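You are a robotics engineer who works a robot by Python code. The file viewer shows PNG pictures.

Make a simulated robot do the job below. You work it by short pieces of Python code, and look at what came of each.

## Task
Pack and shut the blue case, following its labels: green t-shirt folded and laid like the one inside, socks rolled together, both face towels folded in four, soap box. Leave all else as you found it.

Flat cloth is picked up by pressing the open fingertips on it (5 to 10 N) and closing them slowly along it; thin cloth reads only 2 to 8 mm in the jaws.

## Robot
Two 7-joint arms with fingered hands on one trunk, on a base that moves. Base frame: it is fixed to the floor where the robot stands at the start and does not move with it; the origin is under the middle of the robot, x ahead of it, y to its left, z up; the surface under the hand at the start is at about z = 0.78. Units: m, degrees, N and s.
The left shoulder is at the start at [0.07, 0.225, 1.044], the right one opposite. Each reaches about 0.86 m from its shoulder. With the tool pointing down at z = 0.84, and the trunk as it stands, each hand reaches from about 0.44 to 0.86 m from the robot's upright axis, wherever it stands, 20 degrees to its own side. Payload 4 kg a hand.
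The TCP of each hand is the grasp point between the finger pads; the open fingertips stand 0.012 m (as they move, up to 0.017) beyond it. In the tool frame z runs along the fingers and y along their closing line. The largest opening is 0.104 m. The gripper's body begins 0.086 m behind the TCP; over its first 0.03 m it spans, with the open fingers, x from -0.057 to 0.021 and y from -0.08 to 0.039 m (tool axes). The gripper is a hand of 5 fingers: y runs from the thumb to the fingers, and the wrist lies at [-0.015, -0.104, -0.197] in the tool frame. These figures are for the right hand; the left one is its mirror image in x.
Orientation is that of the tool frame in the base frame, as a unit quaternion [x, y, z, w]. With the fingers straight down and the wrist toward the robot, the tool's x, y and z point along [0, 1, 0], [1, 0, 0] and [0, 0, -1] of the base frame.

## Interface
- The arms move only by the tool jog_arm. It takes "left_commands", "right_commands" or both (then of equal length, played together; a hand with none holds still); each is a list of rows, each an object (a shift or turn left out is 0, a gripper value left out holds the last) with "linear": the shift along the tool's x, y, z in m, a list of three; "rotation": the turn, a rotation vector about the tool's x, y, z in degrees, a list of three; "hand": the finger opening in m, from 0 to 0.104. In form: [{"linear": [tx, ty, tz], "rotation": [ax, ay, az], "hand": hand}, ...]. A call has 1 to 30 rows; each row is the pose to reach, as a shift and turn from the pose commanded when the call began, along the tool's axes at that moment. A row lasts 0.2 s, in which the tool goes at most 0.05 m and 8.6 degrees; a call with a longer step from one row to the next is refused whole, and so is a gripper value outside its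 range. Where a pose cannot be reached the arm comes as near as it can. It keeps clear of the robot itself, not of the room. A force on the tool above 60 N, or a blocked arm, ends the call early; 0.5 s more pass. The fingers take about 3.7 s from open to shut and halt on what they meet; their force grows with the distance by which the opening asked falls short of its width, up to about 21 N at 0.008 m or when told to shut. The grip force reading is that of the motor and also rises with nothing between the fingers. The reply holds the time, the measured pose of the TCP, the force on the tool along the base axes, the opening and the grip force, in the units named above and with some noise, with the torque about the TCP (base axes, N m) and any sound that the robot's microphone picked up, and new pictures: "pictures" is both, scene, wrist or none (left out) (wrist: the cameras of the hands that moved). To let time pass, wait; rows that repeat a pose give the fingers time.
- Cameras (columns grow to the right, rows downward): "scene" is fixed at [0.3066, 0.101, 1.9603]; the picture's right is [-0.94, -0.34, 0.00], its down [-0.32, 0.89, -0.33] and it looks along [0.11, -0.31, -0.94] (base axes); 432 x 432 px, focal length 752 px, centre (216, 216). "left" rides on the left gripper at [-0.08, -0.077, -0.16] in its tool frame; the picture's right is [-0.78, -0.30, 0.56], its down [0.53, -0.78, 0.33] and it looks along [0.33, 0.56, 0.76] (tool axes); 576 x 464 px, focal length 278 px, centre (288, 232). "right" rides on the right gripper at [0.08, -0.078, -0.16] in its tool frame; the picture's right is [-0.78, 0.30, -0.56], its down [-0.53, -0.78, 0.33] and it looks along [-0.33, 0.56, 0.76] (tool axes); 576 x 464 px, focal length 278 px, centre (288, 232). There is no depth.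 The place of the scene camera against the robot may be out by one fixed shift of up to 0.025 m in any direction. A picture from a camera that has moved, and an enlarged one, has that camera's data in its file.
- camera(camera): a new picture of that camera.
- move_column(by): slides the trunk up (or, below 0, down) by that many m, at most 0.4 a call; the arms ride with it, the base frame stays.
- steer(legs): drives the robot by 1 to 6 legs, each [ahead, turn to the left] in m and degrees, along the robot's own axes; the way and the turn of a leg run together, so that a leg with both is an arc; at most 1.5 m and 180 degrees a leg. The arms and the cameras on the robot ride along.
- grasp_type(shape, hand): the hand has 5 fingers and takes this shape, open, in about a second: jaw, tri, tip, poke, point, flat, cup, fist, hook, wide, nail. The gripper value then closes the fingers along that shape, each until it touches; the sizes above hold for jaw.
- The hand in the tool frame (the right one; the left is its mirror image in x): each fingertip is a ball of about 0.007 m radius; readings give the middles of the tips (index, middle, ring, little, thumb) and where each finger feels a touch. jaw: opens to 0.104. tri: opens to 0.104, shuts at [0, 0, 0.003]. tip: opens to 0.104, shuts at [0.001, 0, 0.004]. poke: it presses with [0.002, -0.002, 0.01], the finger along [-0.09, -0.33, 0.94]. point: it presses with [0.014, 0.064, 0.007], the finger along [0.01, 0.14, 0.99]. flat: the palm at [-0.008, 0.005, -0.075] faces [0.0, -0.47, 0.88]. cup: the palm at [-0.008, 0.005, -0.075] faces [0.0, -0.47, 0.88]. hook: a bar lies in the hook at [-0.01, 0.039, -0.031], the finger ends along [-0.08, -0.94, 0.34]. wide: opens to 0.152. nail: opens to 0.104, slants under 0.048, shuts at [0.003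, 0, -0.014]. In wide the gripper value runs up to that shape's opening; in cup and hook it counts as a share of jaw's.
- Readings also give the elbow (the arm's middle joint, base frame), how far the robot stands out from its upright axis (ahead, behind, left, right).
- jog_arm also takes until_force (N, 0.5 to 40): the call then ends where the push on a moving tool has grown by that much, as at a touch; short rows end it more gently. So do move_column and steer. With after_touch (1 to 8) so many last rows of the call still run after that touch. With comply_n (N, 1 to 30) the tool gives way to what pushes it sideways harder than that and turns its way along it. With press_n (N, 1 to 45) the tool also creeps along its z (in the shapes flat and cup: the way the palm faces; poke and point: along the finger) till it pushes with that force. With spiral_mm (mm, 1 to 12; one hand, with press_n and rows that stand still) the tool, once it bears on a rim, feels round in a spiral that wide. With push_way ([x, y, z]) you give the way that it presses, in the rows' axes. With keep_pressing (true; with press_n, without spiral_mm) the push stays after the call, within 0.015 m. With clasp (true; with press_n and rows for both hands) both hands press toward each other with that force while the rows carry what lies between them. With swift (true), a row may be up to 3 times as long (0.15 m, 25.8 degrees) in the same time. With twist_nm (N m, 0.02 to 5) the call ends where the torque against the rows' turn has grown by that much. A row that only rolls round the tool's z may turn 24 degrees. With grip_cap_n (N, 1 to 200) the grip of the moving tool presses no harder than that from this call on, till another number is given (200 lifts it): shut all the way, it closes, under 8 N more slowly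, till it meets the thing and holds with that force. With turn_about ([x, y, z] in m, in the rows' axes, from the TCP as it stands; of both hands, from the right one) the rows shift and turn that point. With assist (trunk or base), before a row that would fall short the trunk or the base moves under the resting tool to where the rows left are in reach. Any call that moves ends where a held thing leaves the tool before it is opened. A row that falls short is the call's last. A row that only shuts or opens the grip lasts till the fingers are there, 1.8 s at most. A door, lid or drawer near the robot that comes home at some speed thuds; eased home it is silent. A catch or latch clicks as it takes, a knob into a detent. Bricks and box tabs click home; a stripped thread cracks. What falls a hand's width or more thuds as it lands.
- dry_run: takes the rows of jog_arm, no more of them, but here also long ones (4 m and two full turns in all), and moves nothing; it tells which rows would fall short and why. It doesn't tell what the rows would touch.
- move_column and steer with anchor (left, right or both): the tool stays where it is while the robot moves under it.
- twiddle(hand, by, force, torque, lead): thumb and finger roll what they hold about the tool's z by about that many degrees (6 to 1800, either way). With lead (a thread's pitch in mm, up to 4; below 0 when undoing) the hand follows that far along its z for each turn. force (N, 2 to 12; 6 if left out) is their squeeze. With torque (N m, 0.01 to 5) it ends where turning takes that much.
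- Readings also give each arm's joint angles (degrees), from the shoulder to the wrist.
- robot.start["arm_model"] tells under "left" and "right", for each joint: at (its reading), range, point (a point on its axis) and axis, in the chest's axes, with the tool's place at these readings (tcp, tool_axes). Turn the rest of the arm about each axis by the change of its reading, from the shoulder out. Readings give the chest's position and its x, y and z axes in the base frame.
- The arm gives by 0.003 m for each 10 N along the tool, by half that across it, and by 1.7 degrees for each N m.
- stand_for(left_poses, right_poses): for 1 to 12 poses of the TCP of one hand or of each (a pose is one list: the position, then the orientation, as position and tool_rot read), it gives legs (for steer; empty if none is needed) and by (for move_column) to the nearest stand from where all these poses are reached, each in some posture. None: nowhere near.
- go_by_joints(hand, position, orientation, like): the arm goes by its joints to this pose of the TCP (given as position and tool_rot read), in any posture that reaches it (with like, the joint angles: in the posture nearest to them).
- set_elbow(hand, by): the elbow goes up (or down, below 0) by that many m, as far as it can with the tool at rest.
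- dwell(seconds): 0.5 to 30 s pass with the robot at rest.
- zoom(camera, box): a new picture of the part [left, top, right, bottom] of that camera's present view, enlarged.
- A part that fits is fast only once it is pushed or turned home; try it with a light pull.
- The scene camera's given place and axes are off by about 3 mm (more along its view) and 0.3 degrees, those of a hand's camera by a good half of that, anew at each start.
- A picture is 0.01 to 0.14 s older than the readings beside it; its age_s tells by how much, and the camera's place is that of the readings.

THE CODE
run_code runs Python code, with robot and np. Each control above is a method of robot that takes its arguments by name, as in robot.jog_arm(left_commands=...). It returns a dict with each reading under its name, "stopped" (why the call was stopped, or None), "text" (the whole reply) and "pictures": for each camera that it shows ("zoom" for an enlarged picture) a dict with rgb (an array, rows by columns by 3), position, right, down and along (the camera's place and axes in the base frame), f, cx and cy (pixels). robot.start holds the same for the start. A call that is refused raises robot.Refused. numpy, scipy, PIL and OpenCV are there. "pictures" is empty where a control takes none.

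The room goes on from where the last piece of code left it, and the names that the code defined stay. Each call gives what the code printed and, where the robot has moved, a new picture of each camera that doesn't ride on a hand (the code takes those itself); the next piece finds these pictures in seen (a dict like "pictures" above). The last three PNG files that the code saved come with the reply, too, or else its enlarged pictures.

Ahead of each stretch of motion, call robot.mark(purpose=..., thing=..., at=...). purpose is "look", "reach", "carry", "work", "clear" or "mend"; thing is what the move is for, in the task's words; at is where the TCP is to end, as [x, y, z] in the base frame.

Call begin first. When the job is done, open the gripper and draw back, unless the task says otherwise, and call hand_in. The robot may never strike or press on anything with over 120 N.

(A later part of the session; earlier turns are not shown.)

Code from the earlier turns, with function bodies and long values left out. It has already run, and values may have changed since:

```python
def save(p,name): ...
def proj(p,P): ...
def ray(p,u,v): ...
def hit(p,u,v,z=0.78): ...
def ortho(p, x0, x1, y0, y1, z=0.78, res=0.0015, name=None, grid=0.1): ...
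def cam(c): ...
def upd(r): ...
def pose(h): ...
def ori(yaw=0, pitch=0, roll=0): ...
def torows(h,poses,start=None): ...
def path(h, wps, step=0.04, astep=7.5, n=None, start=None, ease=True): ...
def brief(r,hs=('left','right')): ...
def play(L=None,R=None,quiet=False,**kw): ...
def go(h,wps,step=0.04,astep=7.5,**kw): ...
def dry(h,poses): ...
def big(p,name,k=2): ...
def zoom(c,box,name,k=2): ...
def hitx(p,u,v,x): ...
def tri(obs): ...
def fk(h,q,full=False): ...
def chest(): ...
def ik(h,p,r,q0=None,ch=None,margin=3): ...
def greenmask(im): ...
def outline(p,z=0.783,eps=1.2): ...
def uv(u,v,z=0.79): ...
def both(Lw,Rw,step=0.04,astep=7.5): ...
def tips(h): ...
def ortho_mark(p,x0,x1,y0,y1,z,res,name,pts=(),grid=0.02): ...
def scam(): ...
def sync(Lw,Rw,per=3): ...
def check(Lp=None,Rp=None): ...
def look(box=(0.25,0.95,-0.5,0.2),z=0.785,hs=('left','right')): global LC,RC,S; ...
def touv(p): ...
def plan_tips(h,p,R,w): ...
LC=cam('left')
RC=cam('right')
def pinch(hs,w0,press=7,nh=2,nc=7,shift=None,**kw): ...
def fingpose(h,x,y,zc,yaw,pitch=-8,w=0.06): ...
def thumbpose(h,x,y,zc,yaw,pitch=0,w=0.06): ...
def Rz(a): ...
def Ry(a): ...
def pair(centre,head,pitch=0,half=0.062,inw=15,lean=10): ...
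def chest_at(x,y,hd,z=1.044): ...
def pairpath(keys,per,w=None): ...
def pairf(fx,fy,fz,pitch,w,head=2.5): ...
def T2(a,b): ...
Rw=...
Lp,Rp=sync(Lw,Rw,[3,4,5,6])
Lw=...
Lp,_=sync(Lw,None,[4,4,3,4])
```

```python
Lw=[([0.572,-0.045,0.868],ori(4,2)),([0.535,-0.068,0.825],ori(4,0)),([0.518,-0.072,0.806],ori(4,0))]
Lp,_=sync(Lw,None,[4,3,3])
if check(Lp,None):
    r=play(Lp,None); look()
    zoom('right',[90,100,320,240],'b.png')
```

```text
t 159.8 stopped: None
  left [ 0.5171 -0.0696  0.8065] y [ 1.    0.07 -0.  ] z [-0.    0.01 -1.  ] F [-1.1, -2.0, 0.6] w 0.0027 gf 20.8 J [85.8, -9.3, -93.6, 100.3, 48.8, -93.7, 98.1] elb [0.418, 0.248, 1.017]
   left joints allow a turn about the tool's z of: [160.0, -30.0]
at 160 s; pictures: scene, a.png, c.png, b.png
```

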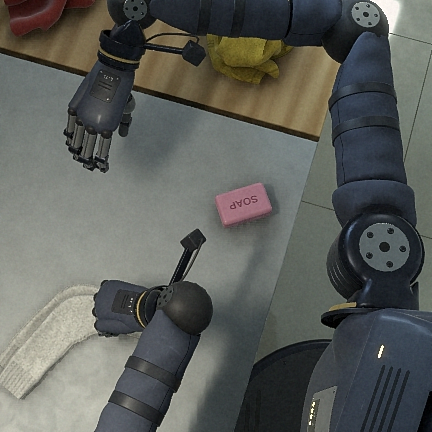

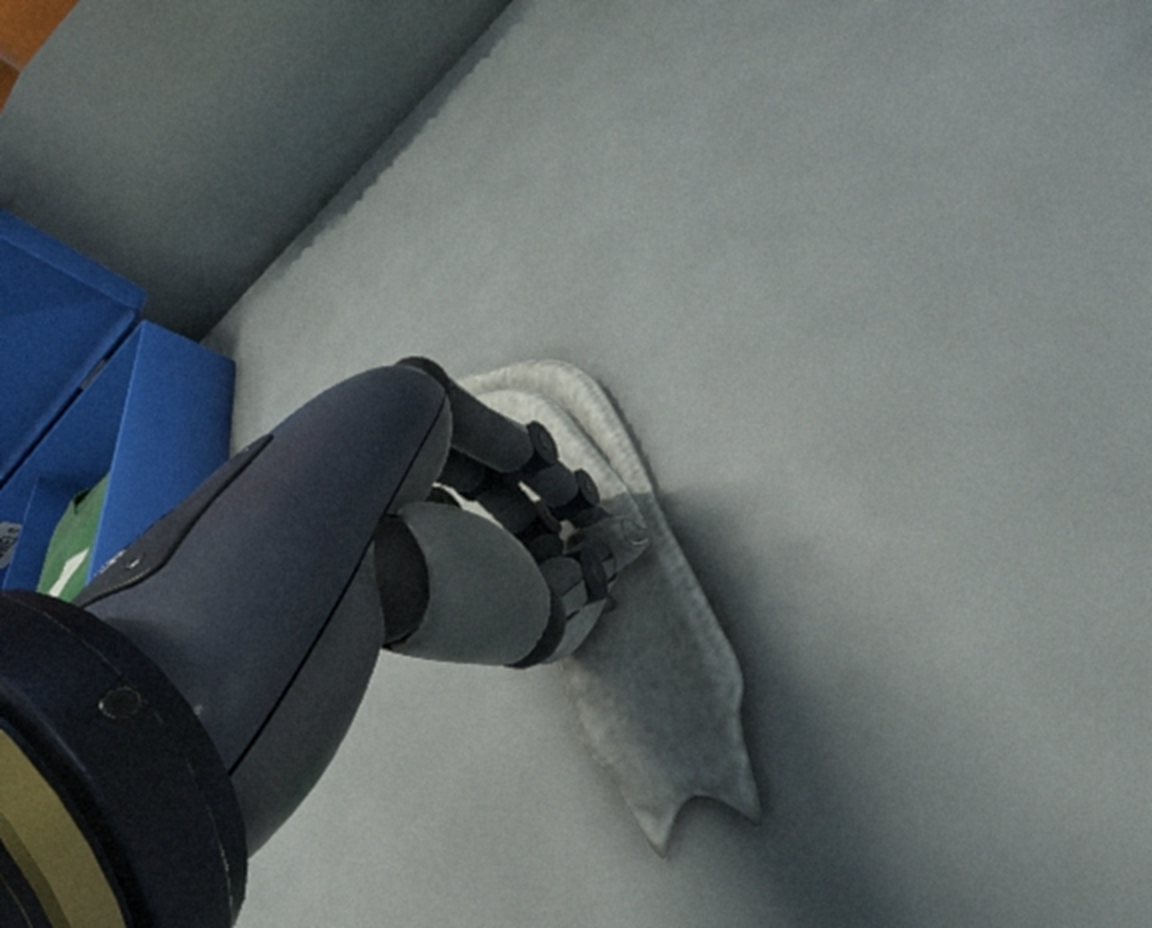

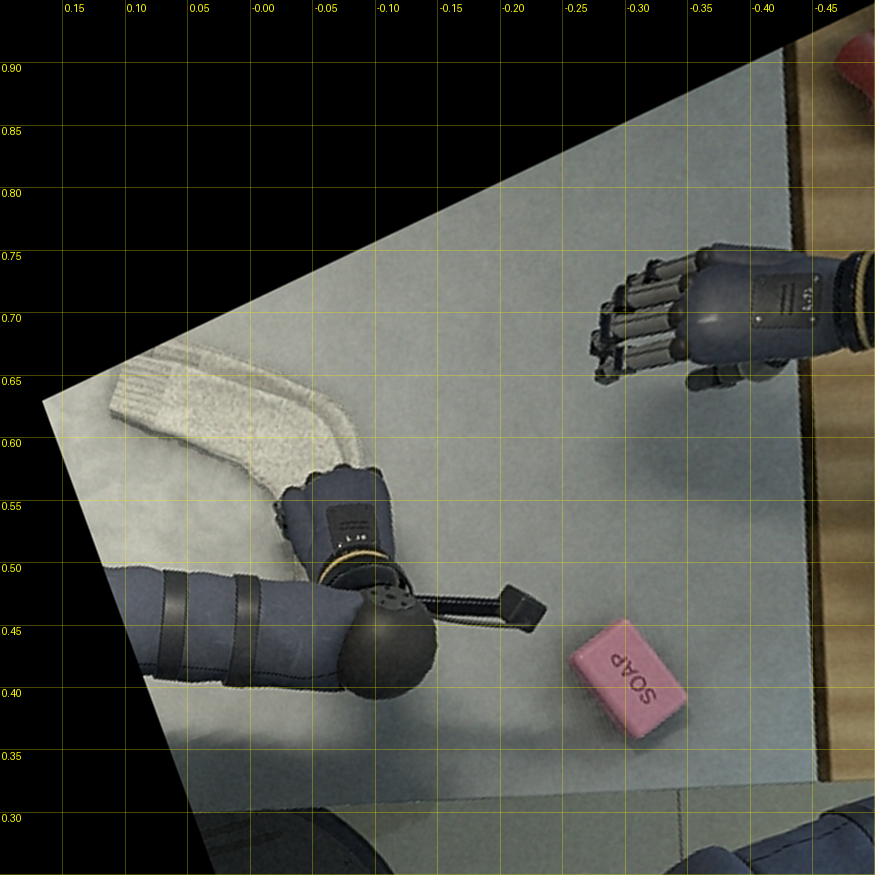

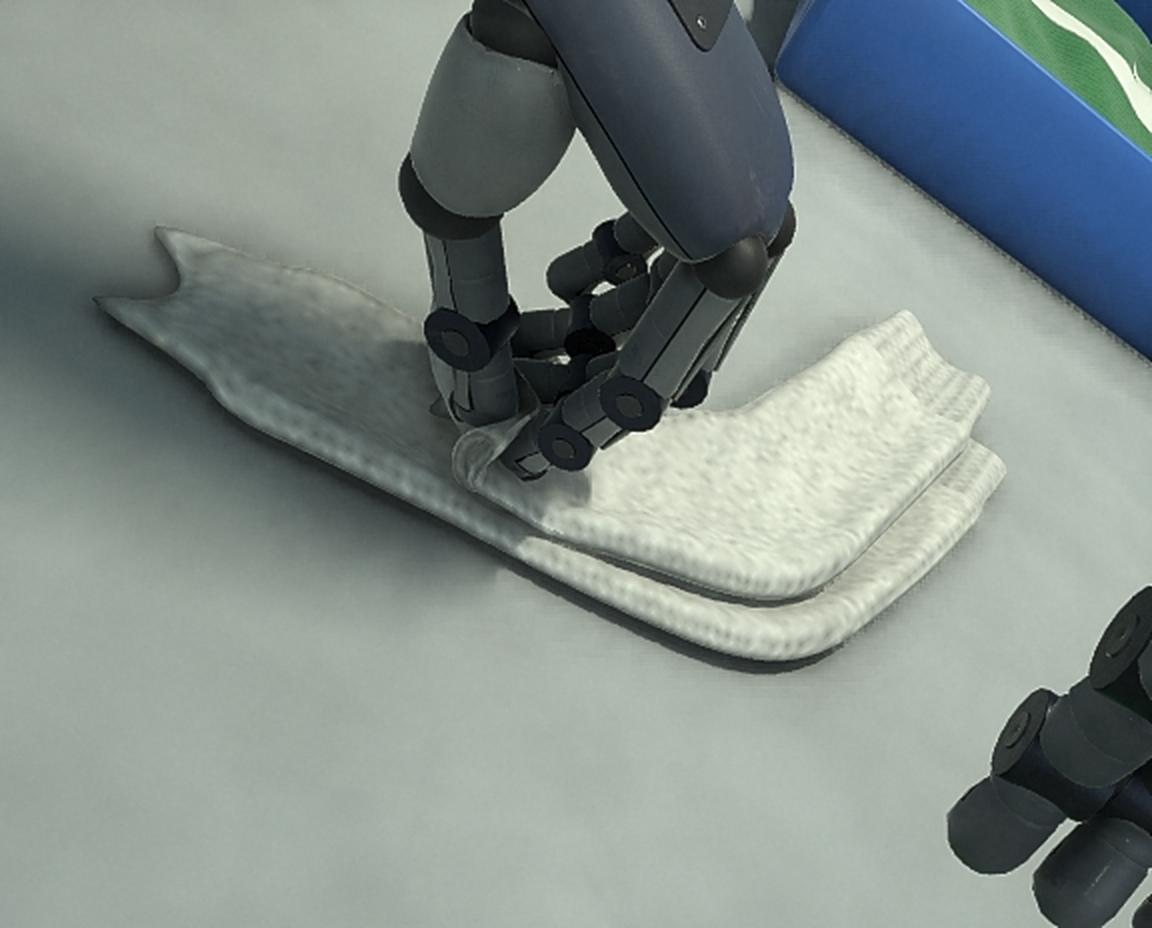

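```python
Lw=[([0.519,-0.080,0.83],ori(2,-8)),([0.528,-0.086,0.858],ori(0,-18))]
Lp,_=sync(Lw,None,[3,3])
if check(Lp,None):
    robot.mark(purpose='mend',thing='socks, tucked toe',at=[0.52,-0.08,0.81])
    r=play(Lp,None); look()
    zoom('right',[90,80,320,240],'b.png')
```

```text
t 161.4 stopped: None
  left [ 0.5278 -0.0864  0.858 ] y [ 0.95 -0.   -0.31] z [-0.31 -0.   -0.95] F [-1.4, -0.8, 0.6] w 0.0027 gf 20.9 J [92.1, -12.3, -85.8, 83.2, 72.9, -90.6, 79.9] elb [0.419, 0.231, 1.056]
   left joints allow a turn about the tool's z of: [120.0, -20.0]
at 161 s; pictures: scene, a.png, c.png, b.png
```

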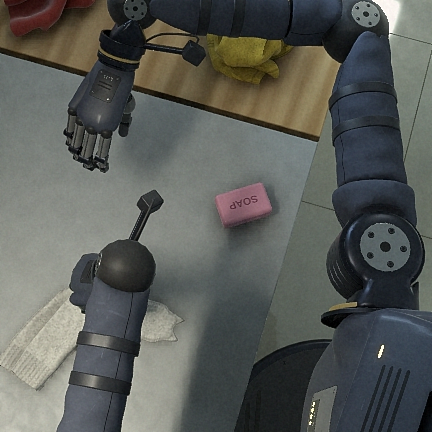

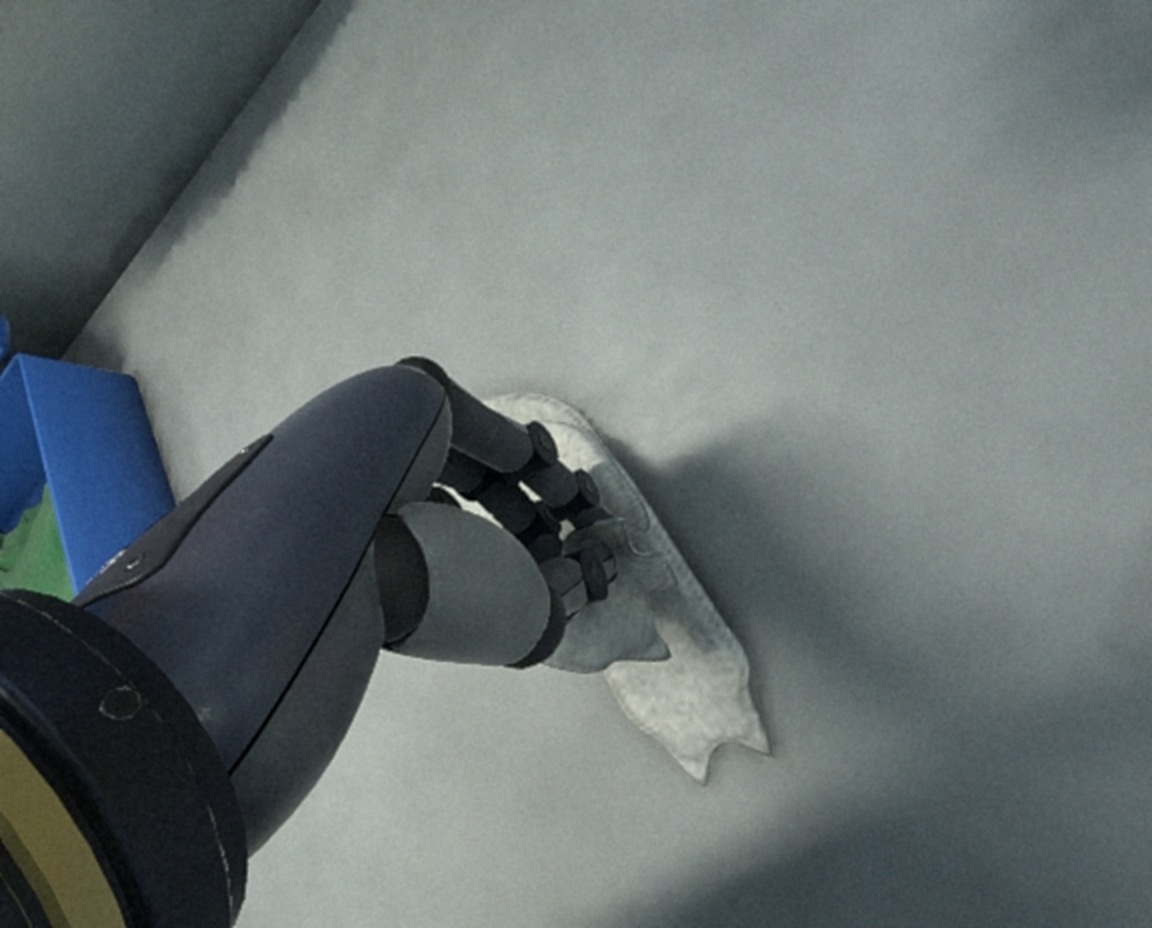

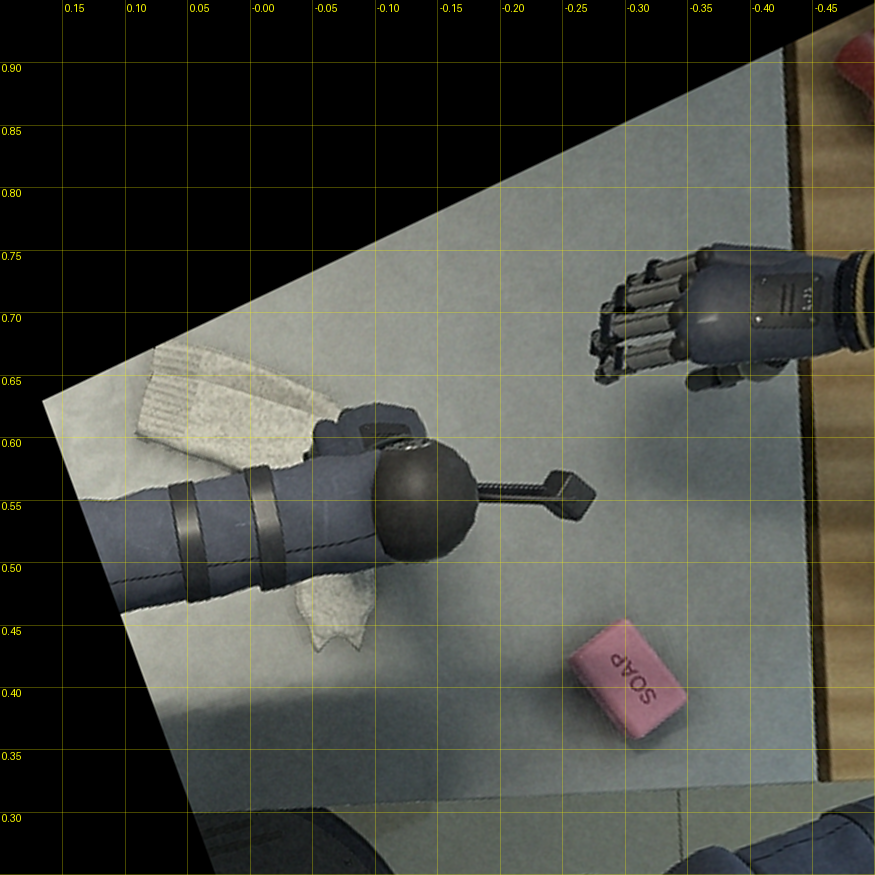

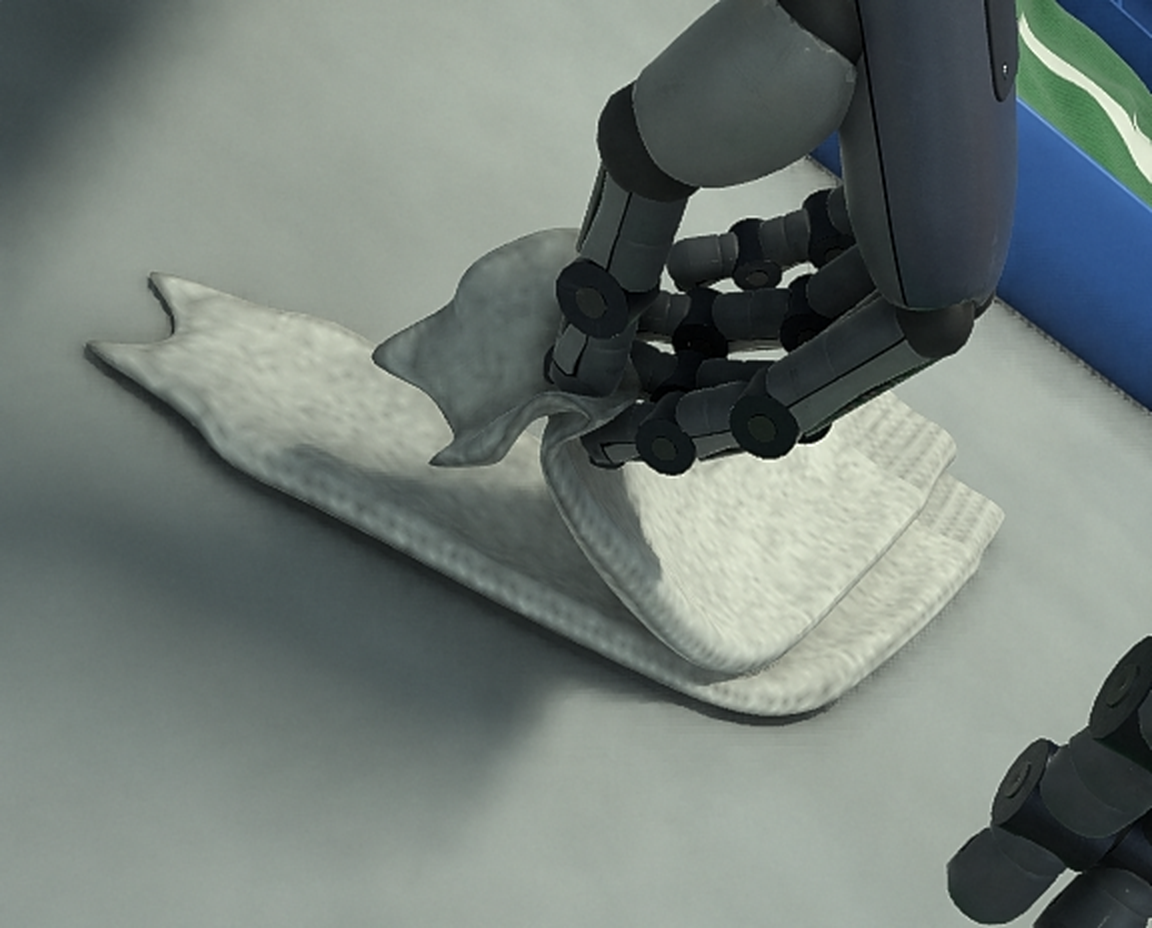

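```python
Lw=[([0.528,-0.080,0.822],ori(0,-16)),([0.535,-0.074,0.806],ori(-2,-10))]
Lp,_=sync(Lw,None,[4,3])
r=play(Lp,None); look()
zoom('right',[90,80,320,240],'b.png');
```

```text
t 163.2 stopped: None
  left [ 0.5352 -0.0734  0.8055] y [ 0.98 -0.04 -0.17] z [-0.17  0.01 -0.99] F [-0.7, -3.1, 0.4] w 0.0027 gf 21.3 J [88.2, -8.9, -92.7, 90.8, 61.1, -84.6, 84.4] elb [0.419, 0.251, 1.032]
   left joints allow a turn about the tool's z of: [130.0, -30.0]
at 163 s; pictures: scene, a.png, c.png, b.png
```

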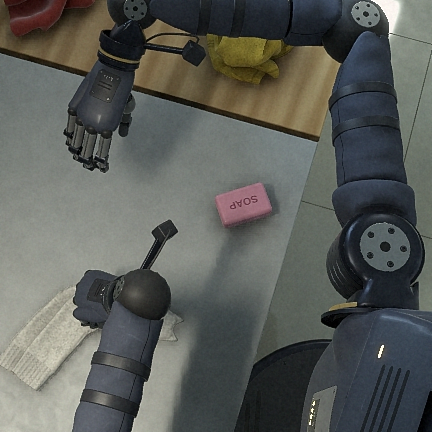

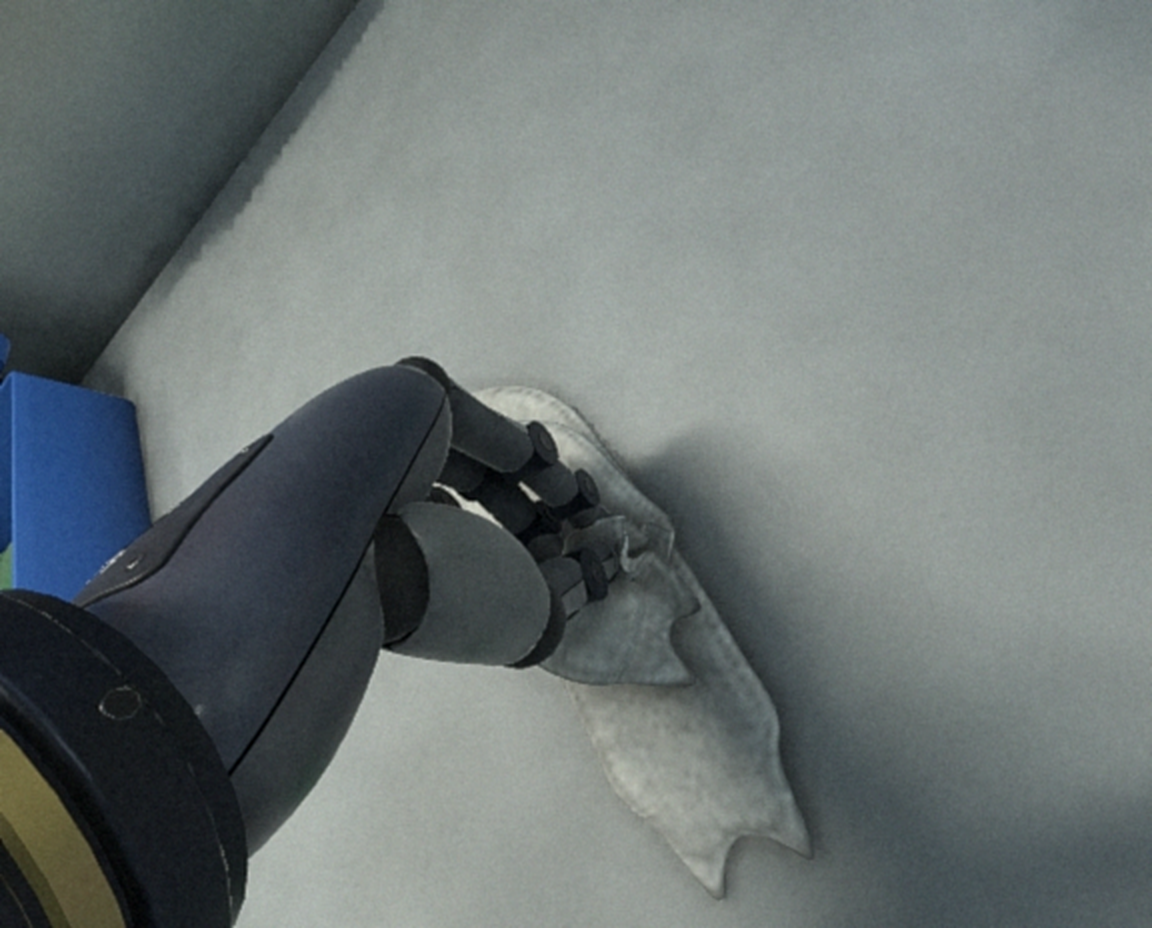

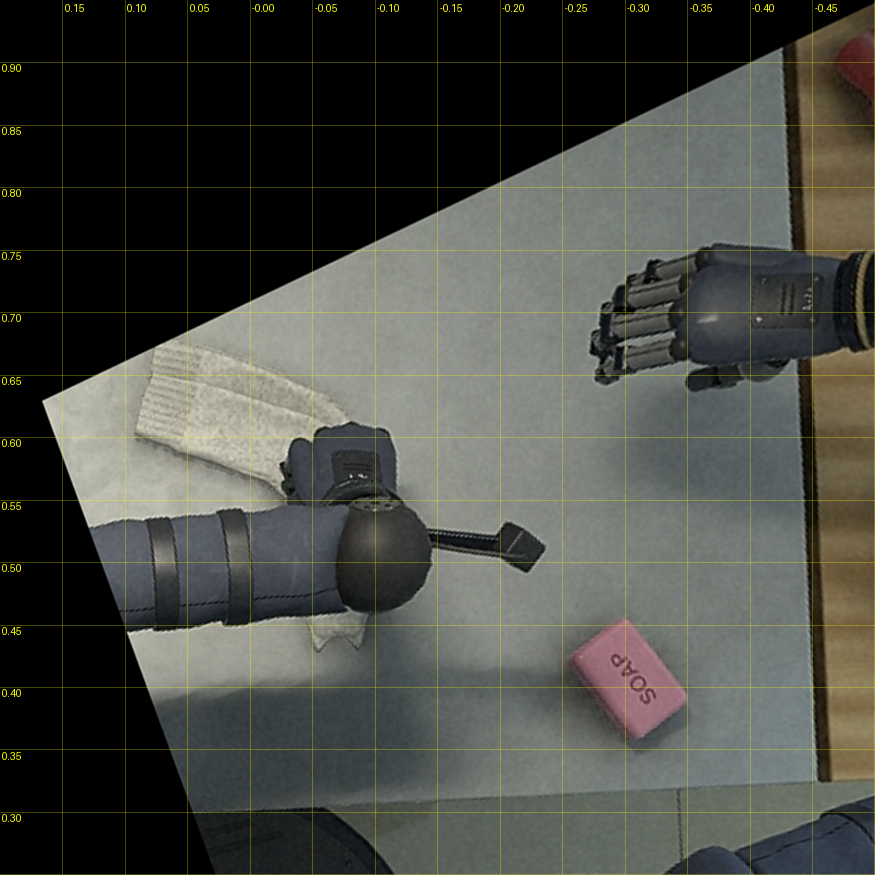

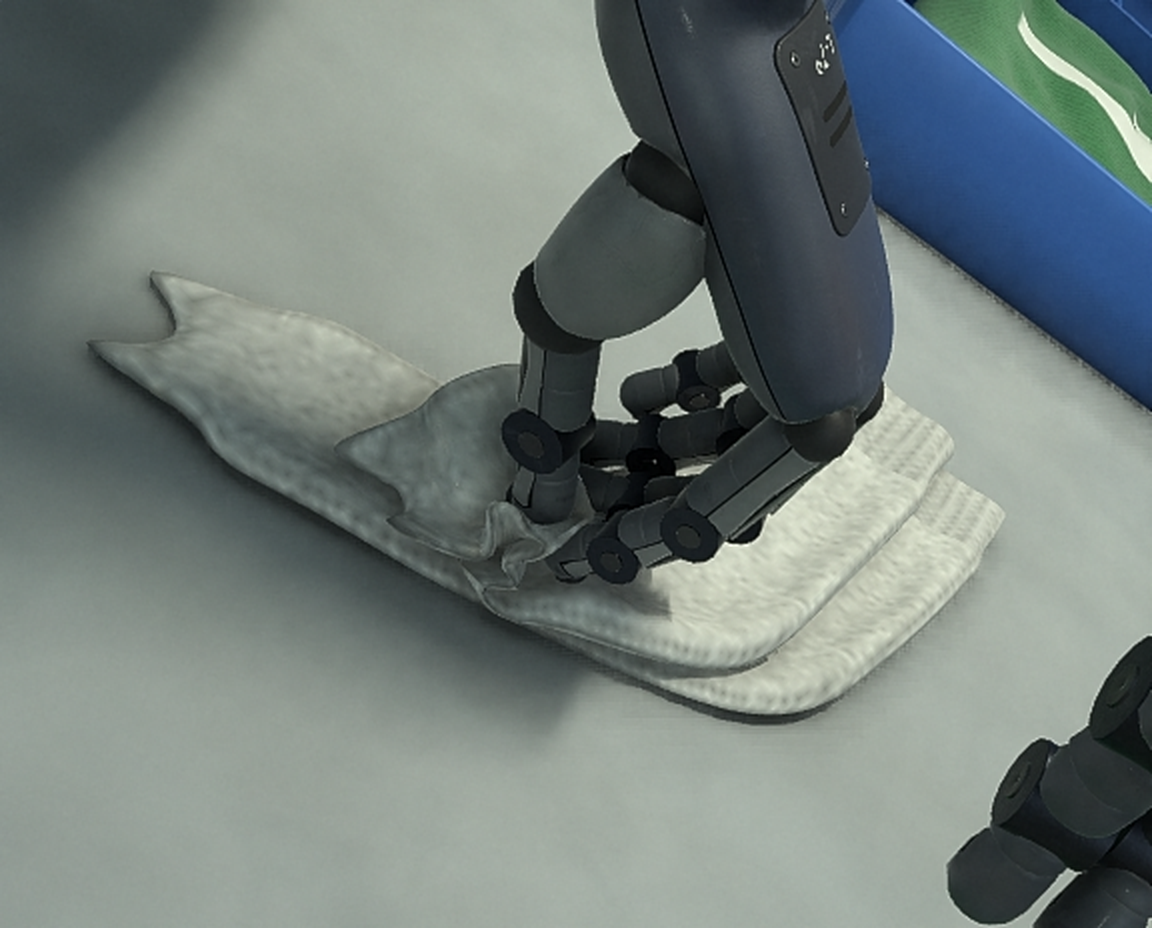

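```python
robot.mark(purpose='mend',thing='socks, align the top one',at=[0.527,-0.078,0.806])
Lw=[([0.56,-0.05,0.875],ori(2,0)),([0.62,0.005,0.975],ori(4,8)),([0.685,0.055,1.05],ori(4,12)),([0.718,0.072,1.045],ori(4,12))]
Lp,_=sync(Lw,None,[3,4,4,3])
if check(Lp,None):
    r=play(Lp,None); look(); 
    zoom('right',[180,0,400,200],'b.png');
```

```text
t 166.6 stopped: None
  left [0.7179 0.0727 1.045 ] y [0.98 0.07 0.21] z [ 0.21  0.01 -0.98] F [-1.9, -2.6, 0.3] w 0.0027 gf 21.2 J [106.5, 3.7, -81.5, 72.6, 61.2, -78.4, 60.3] elb [0.394, 0.319, 1.139]
   left joints allow a turn about the tool's z of: [90.0, -60.0]
at 169 s; pictures: scene, a.png, c.png, b.png
```

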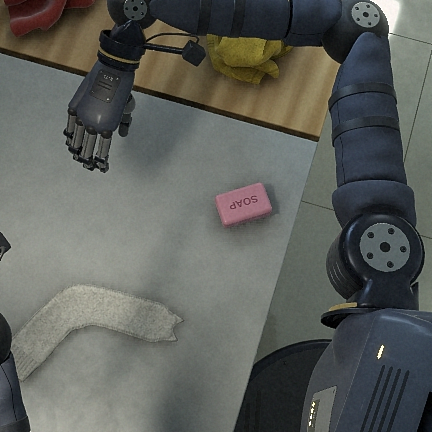

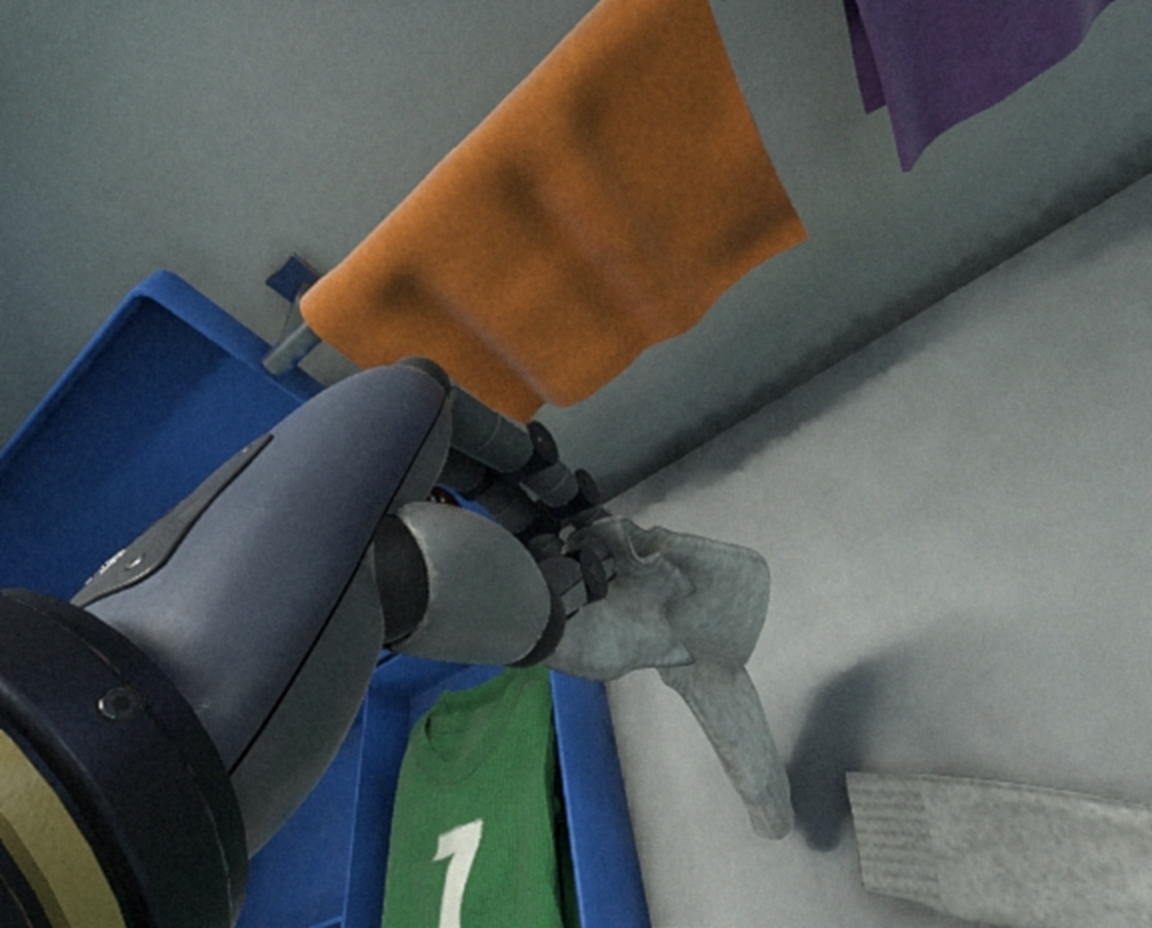

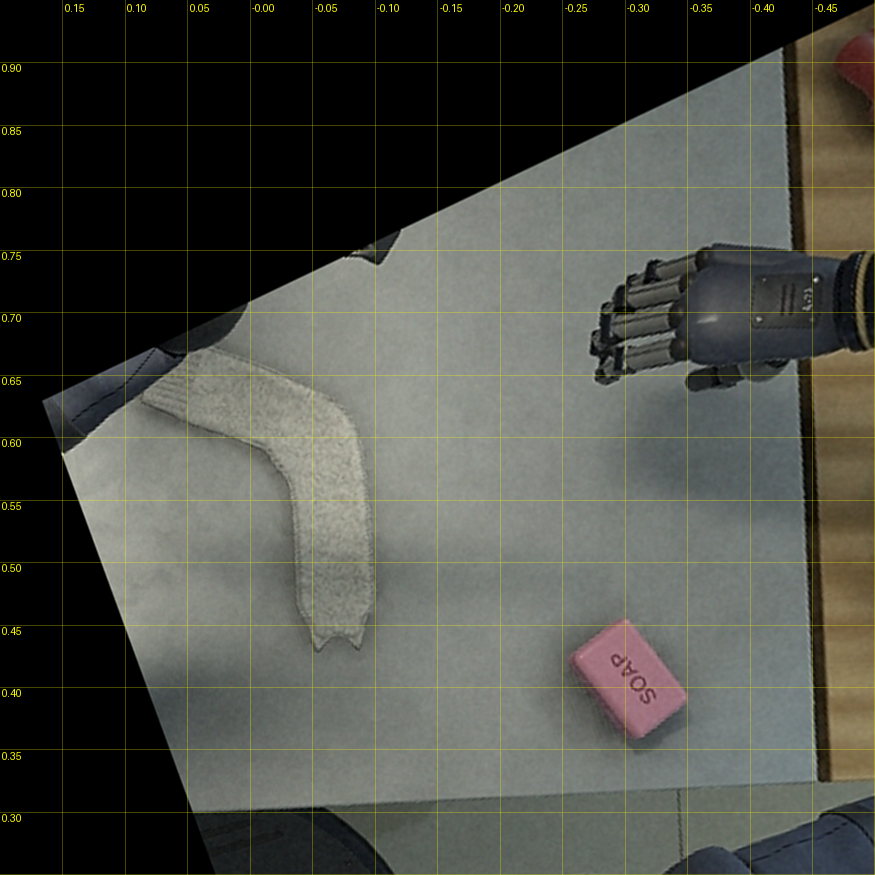

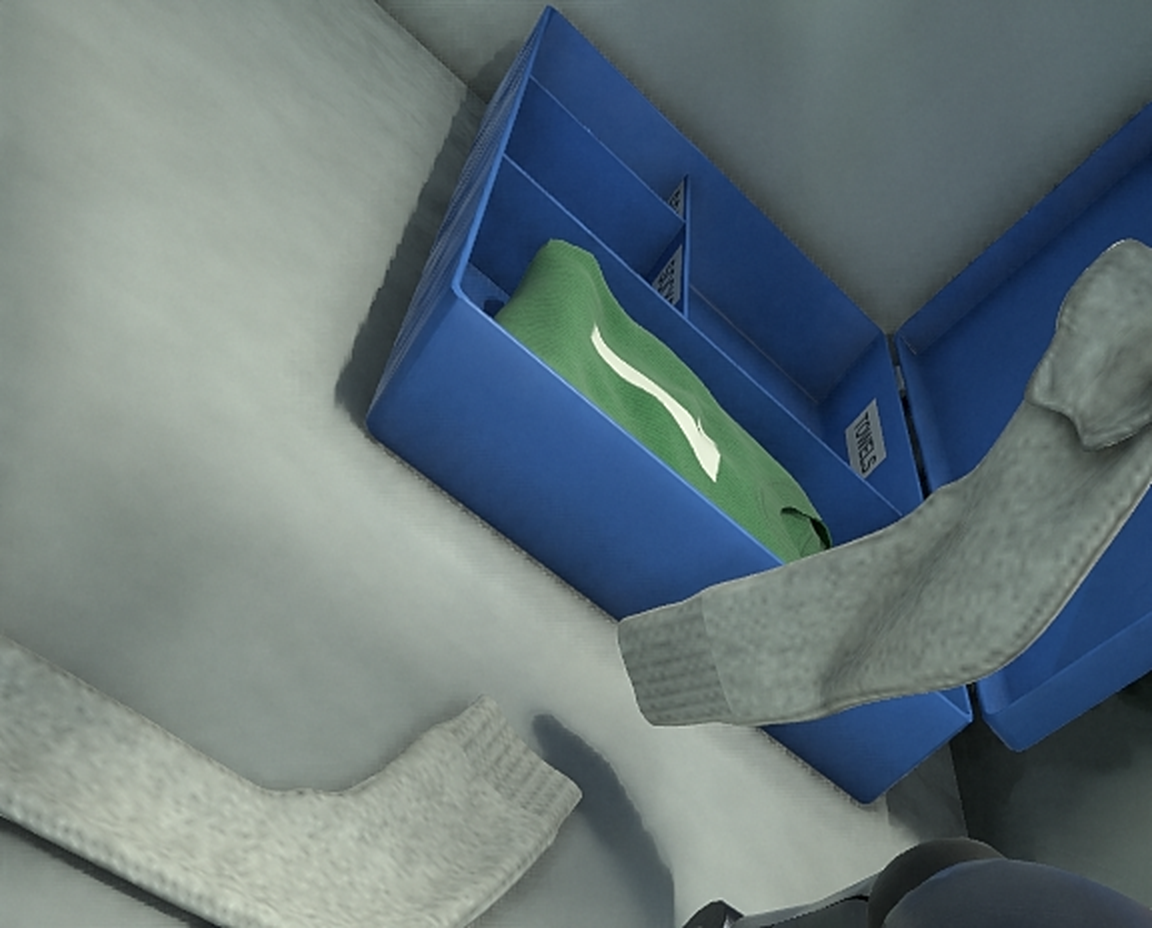

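```python
LR5=LC
Zr=robot.zoom(camera='right',box=[180,0,400,200])['pictures']['zoom']
print(tri([(LC,775/2,838/2),(Zr,619/2,625/2)]),tri([(LC,788/2,800/2),(Zr,652/2,724/2)]))
print('lower cuff',hit(LC,846/2,772/2,0.786),hit(LC,862/2,887/2,0.786))
print('shadow',hit(LC,820/2,850/2,0.78))
```

```text
(array([0.65692121, 0.11030262, 0.83805712]), [0.0004, 0.0004]) (array([0.68343637, 0.10083799, 0.81795096]), [0.0091, 0.0091])
lower cuff [0.68603187 0.07412432 0.786     ] [0.6326585  0.08936342 0.786     ]
shadow [0.6528969  0.10670241 0.78      ]
at 169 s; pictures: 308_zoom.png
```

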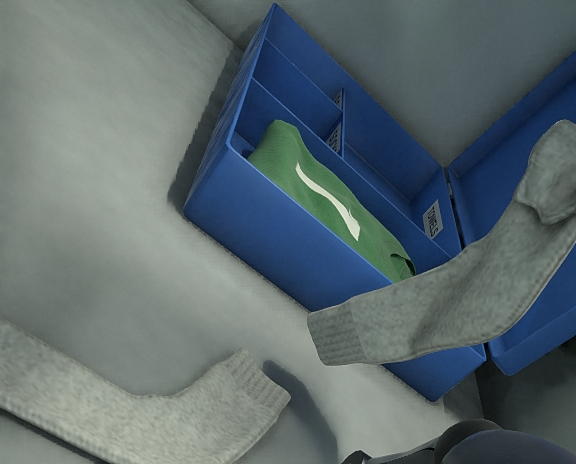

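```python
Lw=[([0.721,0.062,1.028],ori(4,12)),([0.682,0.028,0.995],ori(4,8)),([0.626,-0.018,0.925],ori(3,0)),([0.582,-0.056,0.872],ori(2,-10)),([0.538,-0.075,0.838],ori(1,-20)),([0.527,-0.076,0.808],ori(1,-16))]
Lp,_=sync(Lw,None,[2,3,4,4,3,3])
if check(Lp,None):
    r=play(Lp,None); look()
    zoom('right',[90,80,320,240],'b.png')
```

```text
t 173.6 stopped: None
  left [ 0.5268 -0.0747  0.8072] y [ 0.96  0.02 -0.27] z [-0.27  0.   -0.96] F [-0.5, -1.8, -1.0] w 0.0022 gf 21.0 J [87.9, -10.2, -90.9, 87.1, 67.0, -87.2, 83.9] elb [0.419, 0.243, 1.03]
   left joints allow a turn about the tool's z of: [130.0, -30.0]
at 174 s; pictures: scene, a.png, c.png, b.png
```

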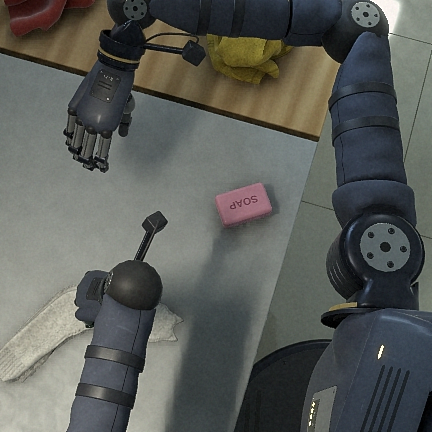

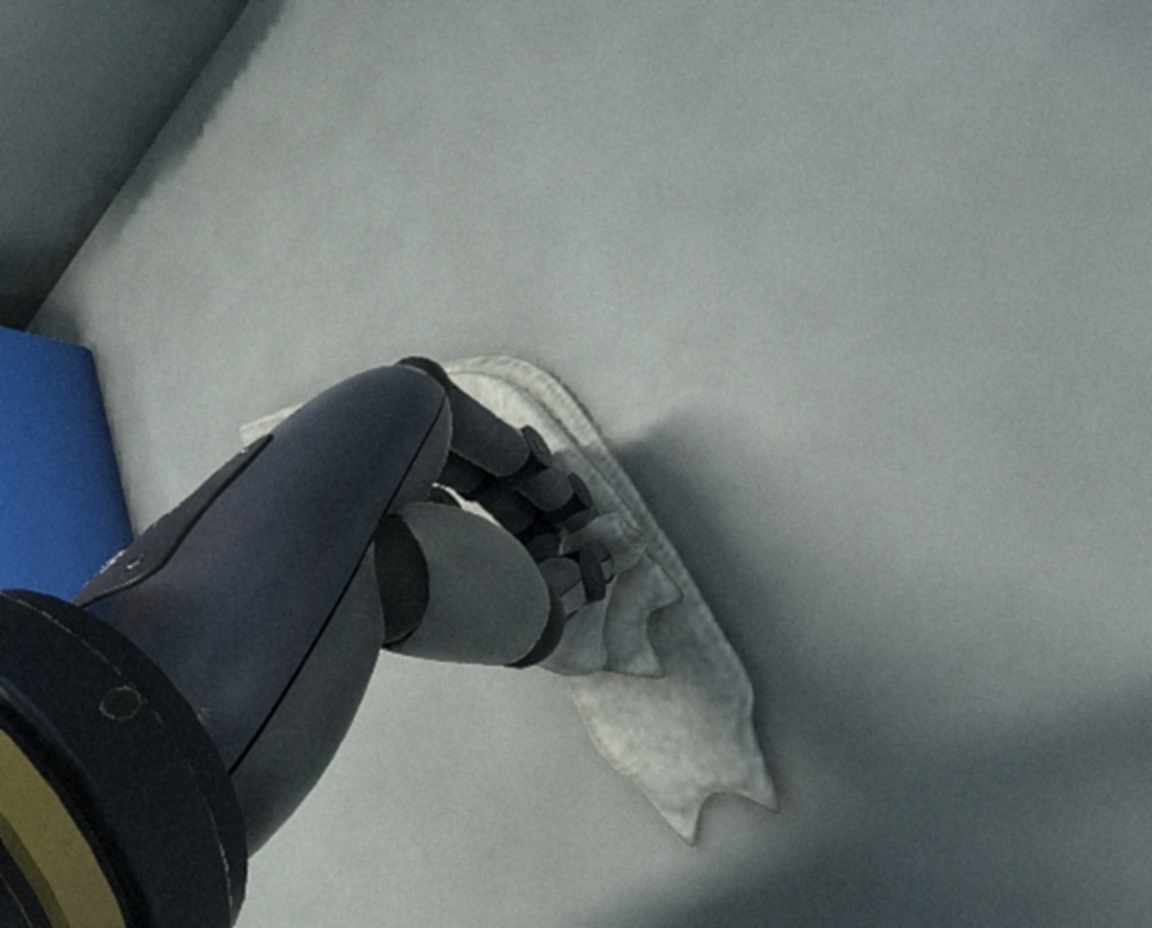

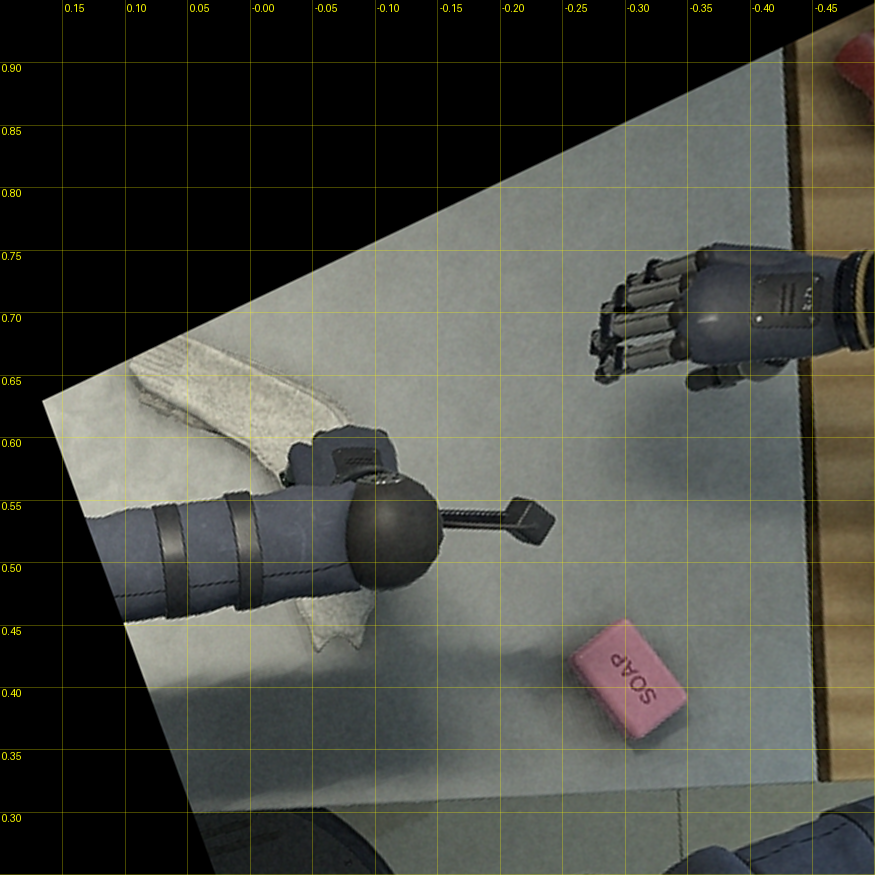

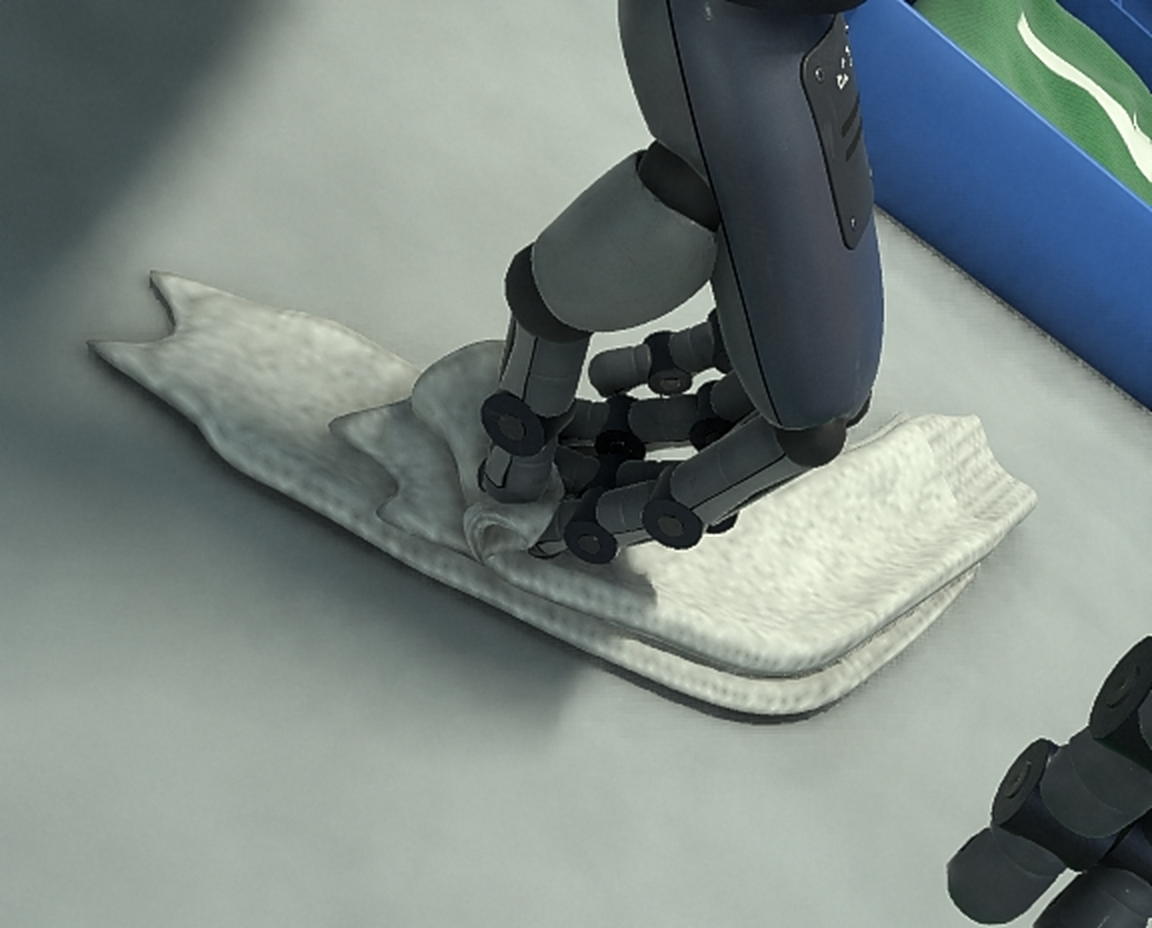

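```python
robot.mark(purpose='work',thing='socks, lay the toe flat',at=[0.49,-0.071,0.815])
Lw=[([0.520,-0.074,0.802],ori(2,-2),0.0),([0.497,-0.073,0.799],ori(2,2),0.045),([0.492,-0.072,0.80],ori(2,2),0.055),([0.488,-0.072,0.822],ori(2,0),0.055)]
Lp,_=sync(Lw,None,[2,8,2,2])
r=play(Lp,None); look()
zoom('right',[90,80,320,240],'b.png');
```

```text
t 176.7 stopped: None
  left [ 0.4882 -0.0721  0.8224] y [1.   0.03 0.  ] z [ 0. -0. -1.] F [-1.3, -1.4, 0.3] w 0.0536 gf 0.0 J [84.2, -9.2, -90.3, 106.0, 47.9, -98.9, 98.6] elb [0.418, 0.249, 1.01]
   left joints allow a turn about the tool's z of: [170.0, -40.0]
at 177 s; pictures: scene, a.png, c.png, b.png
```

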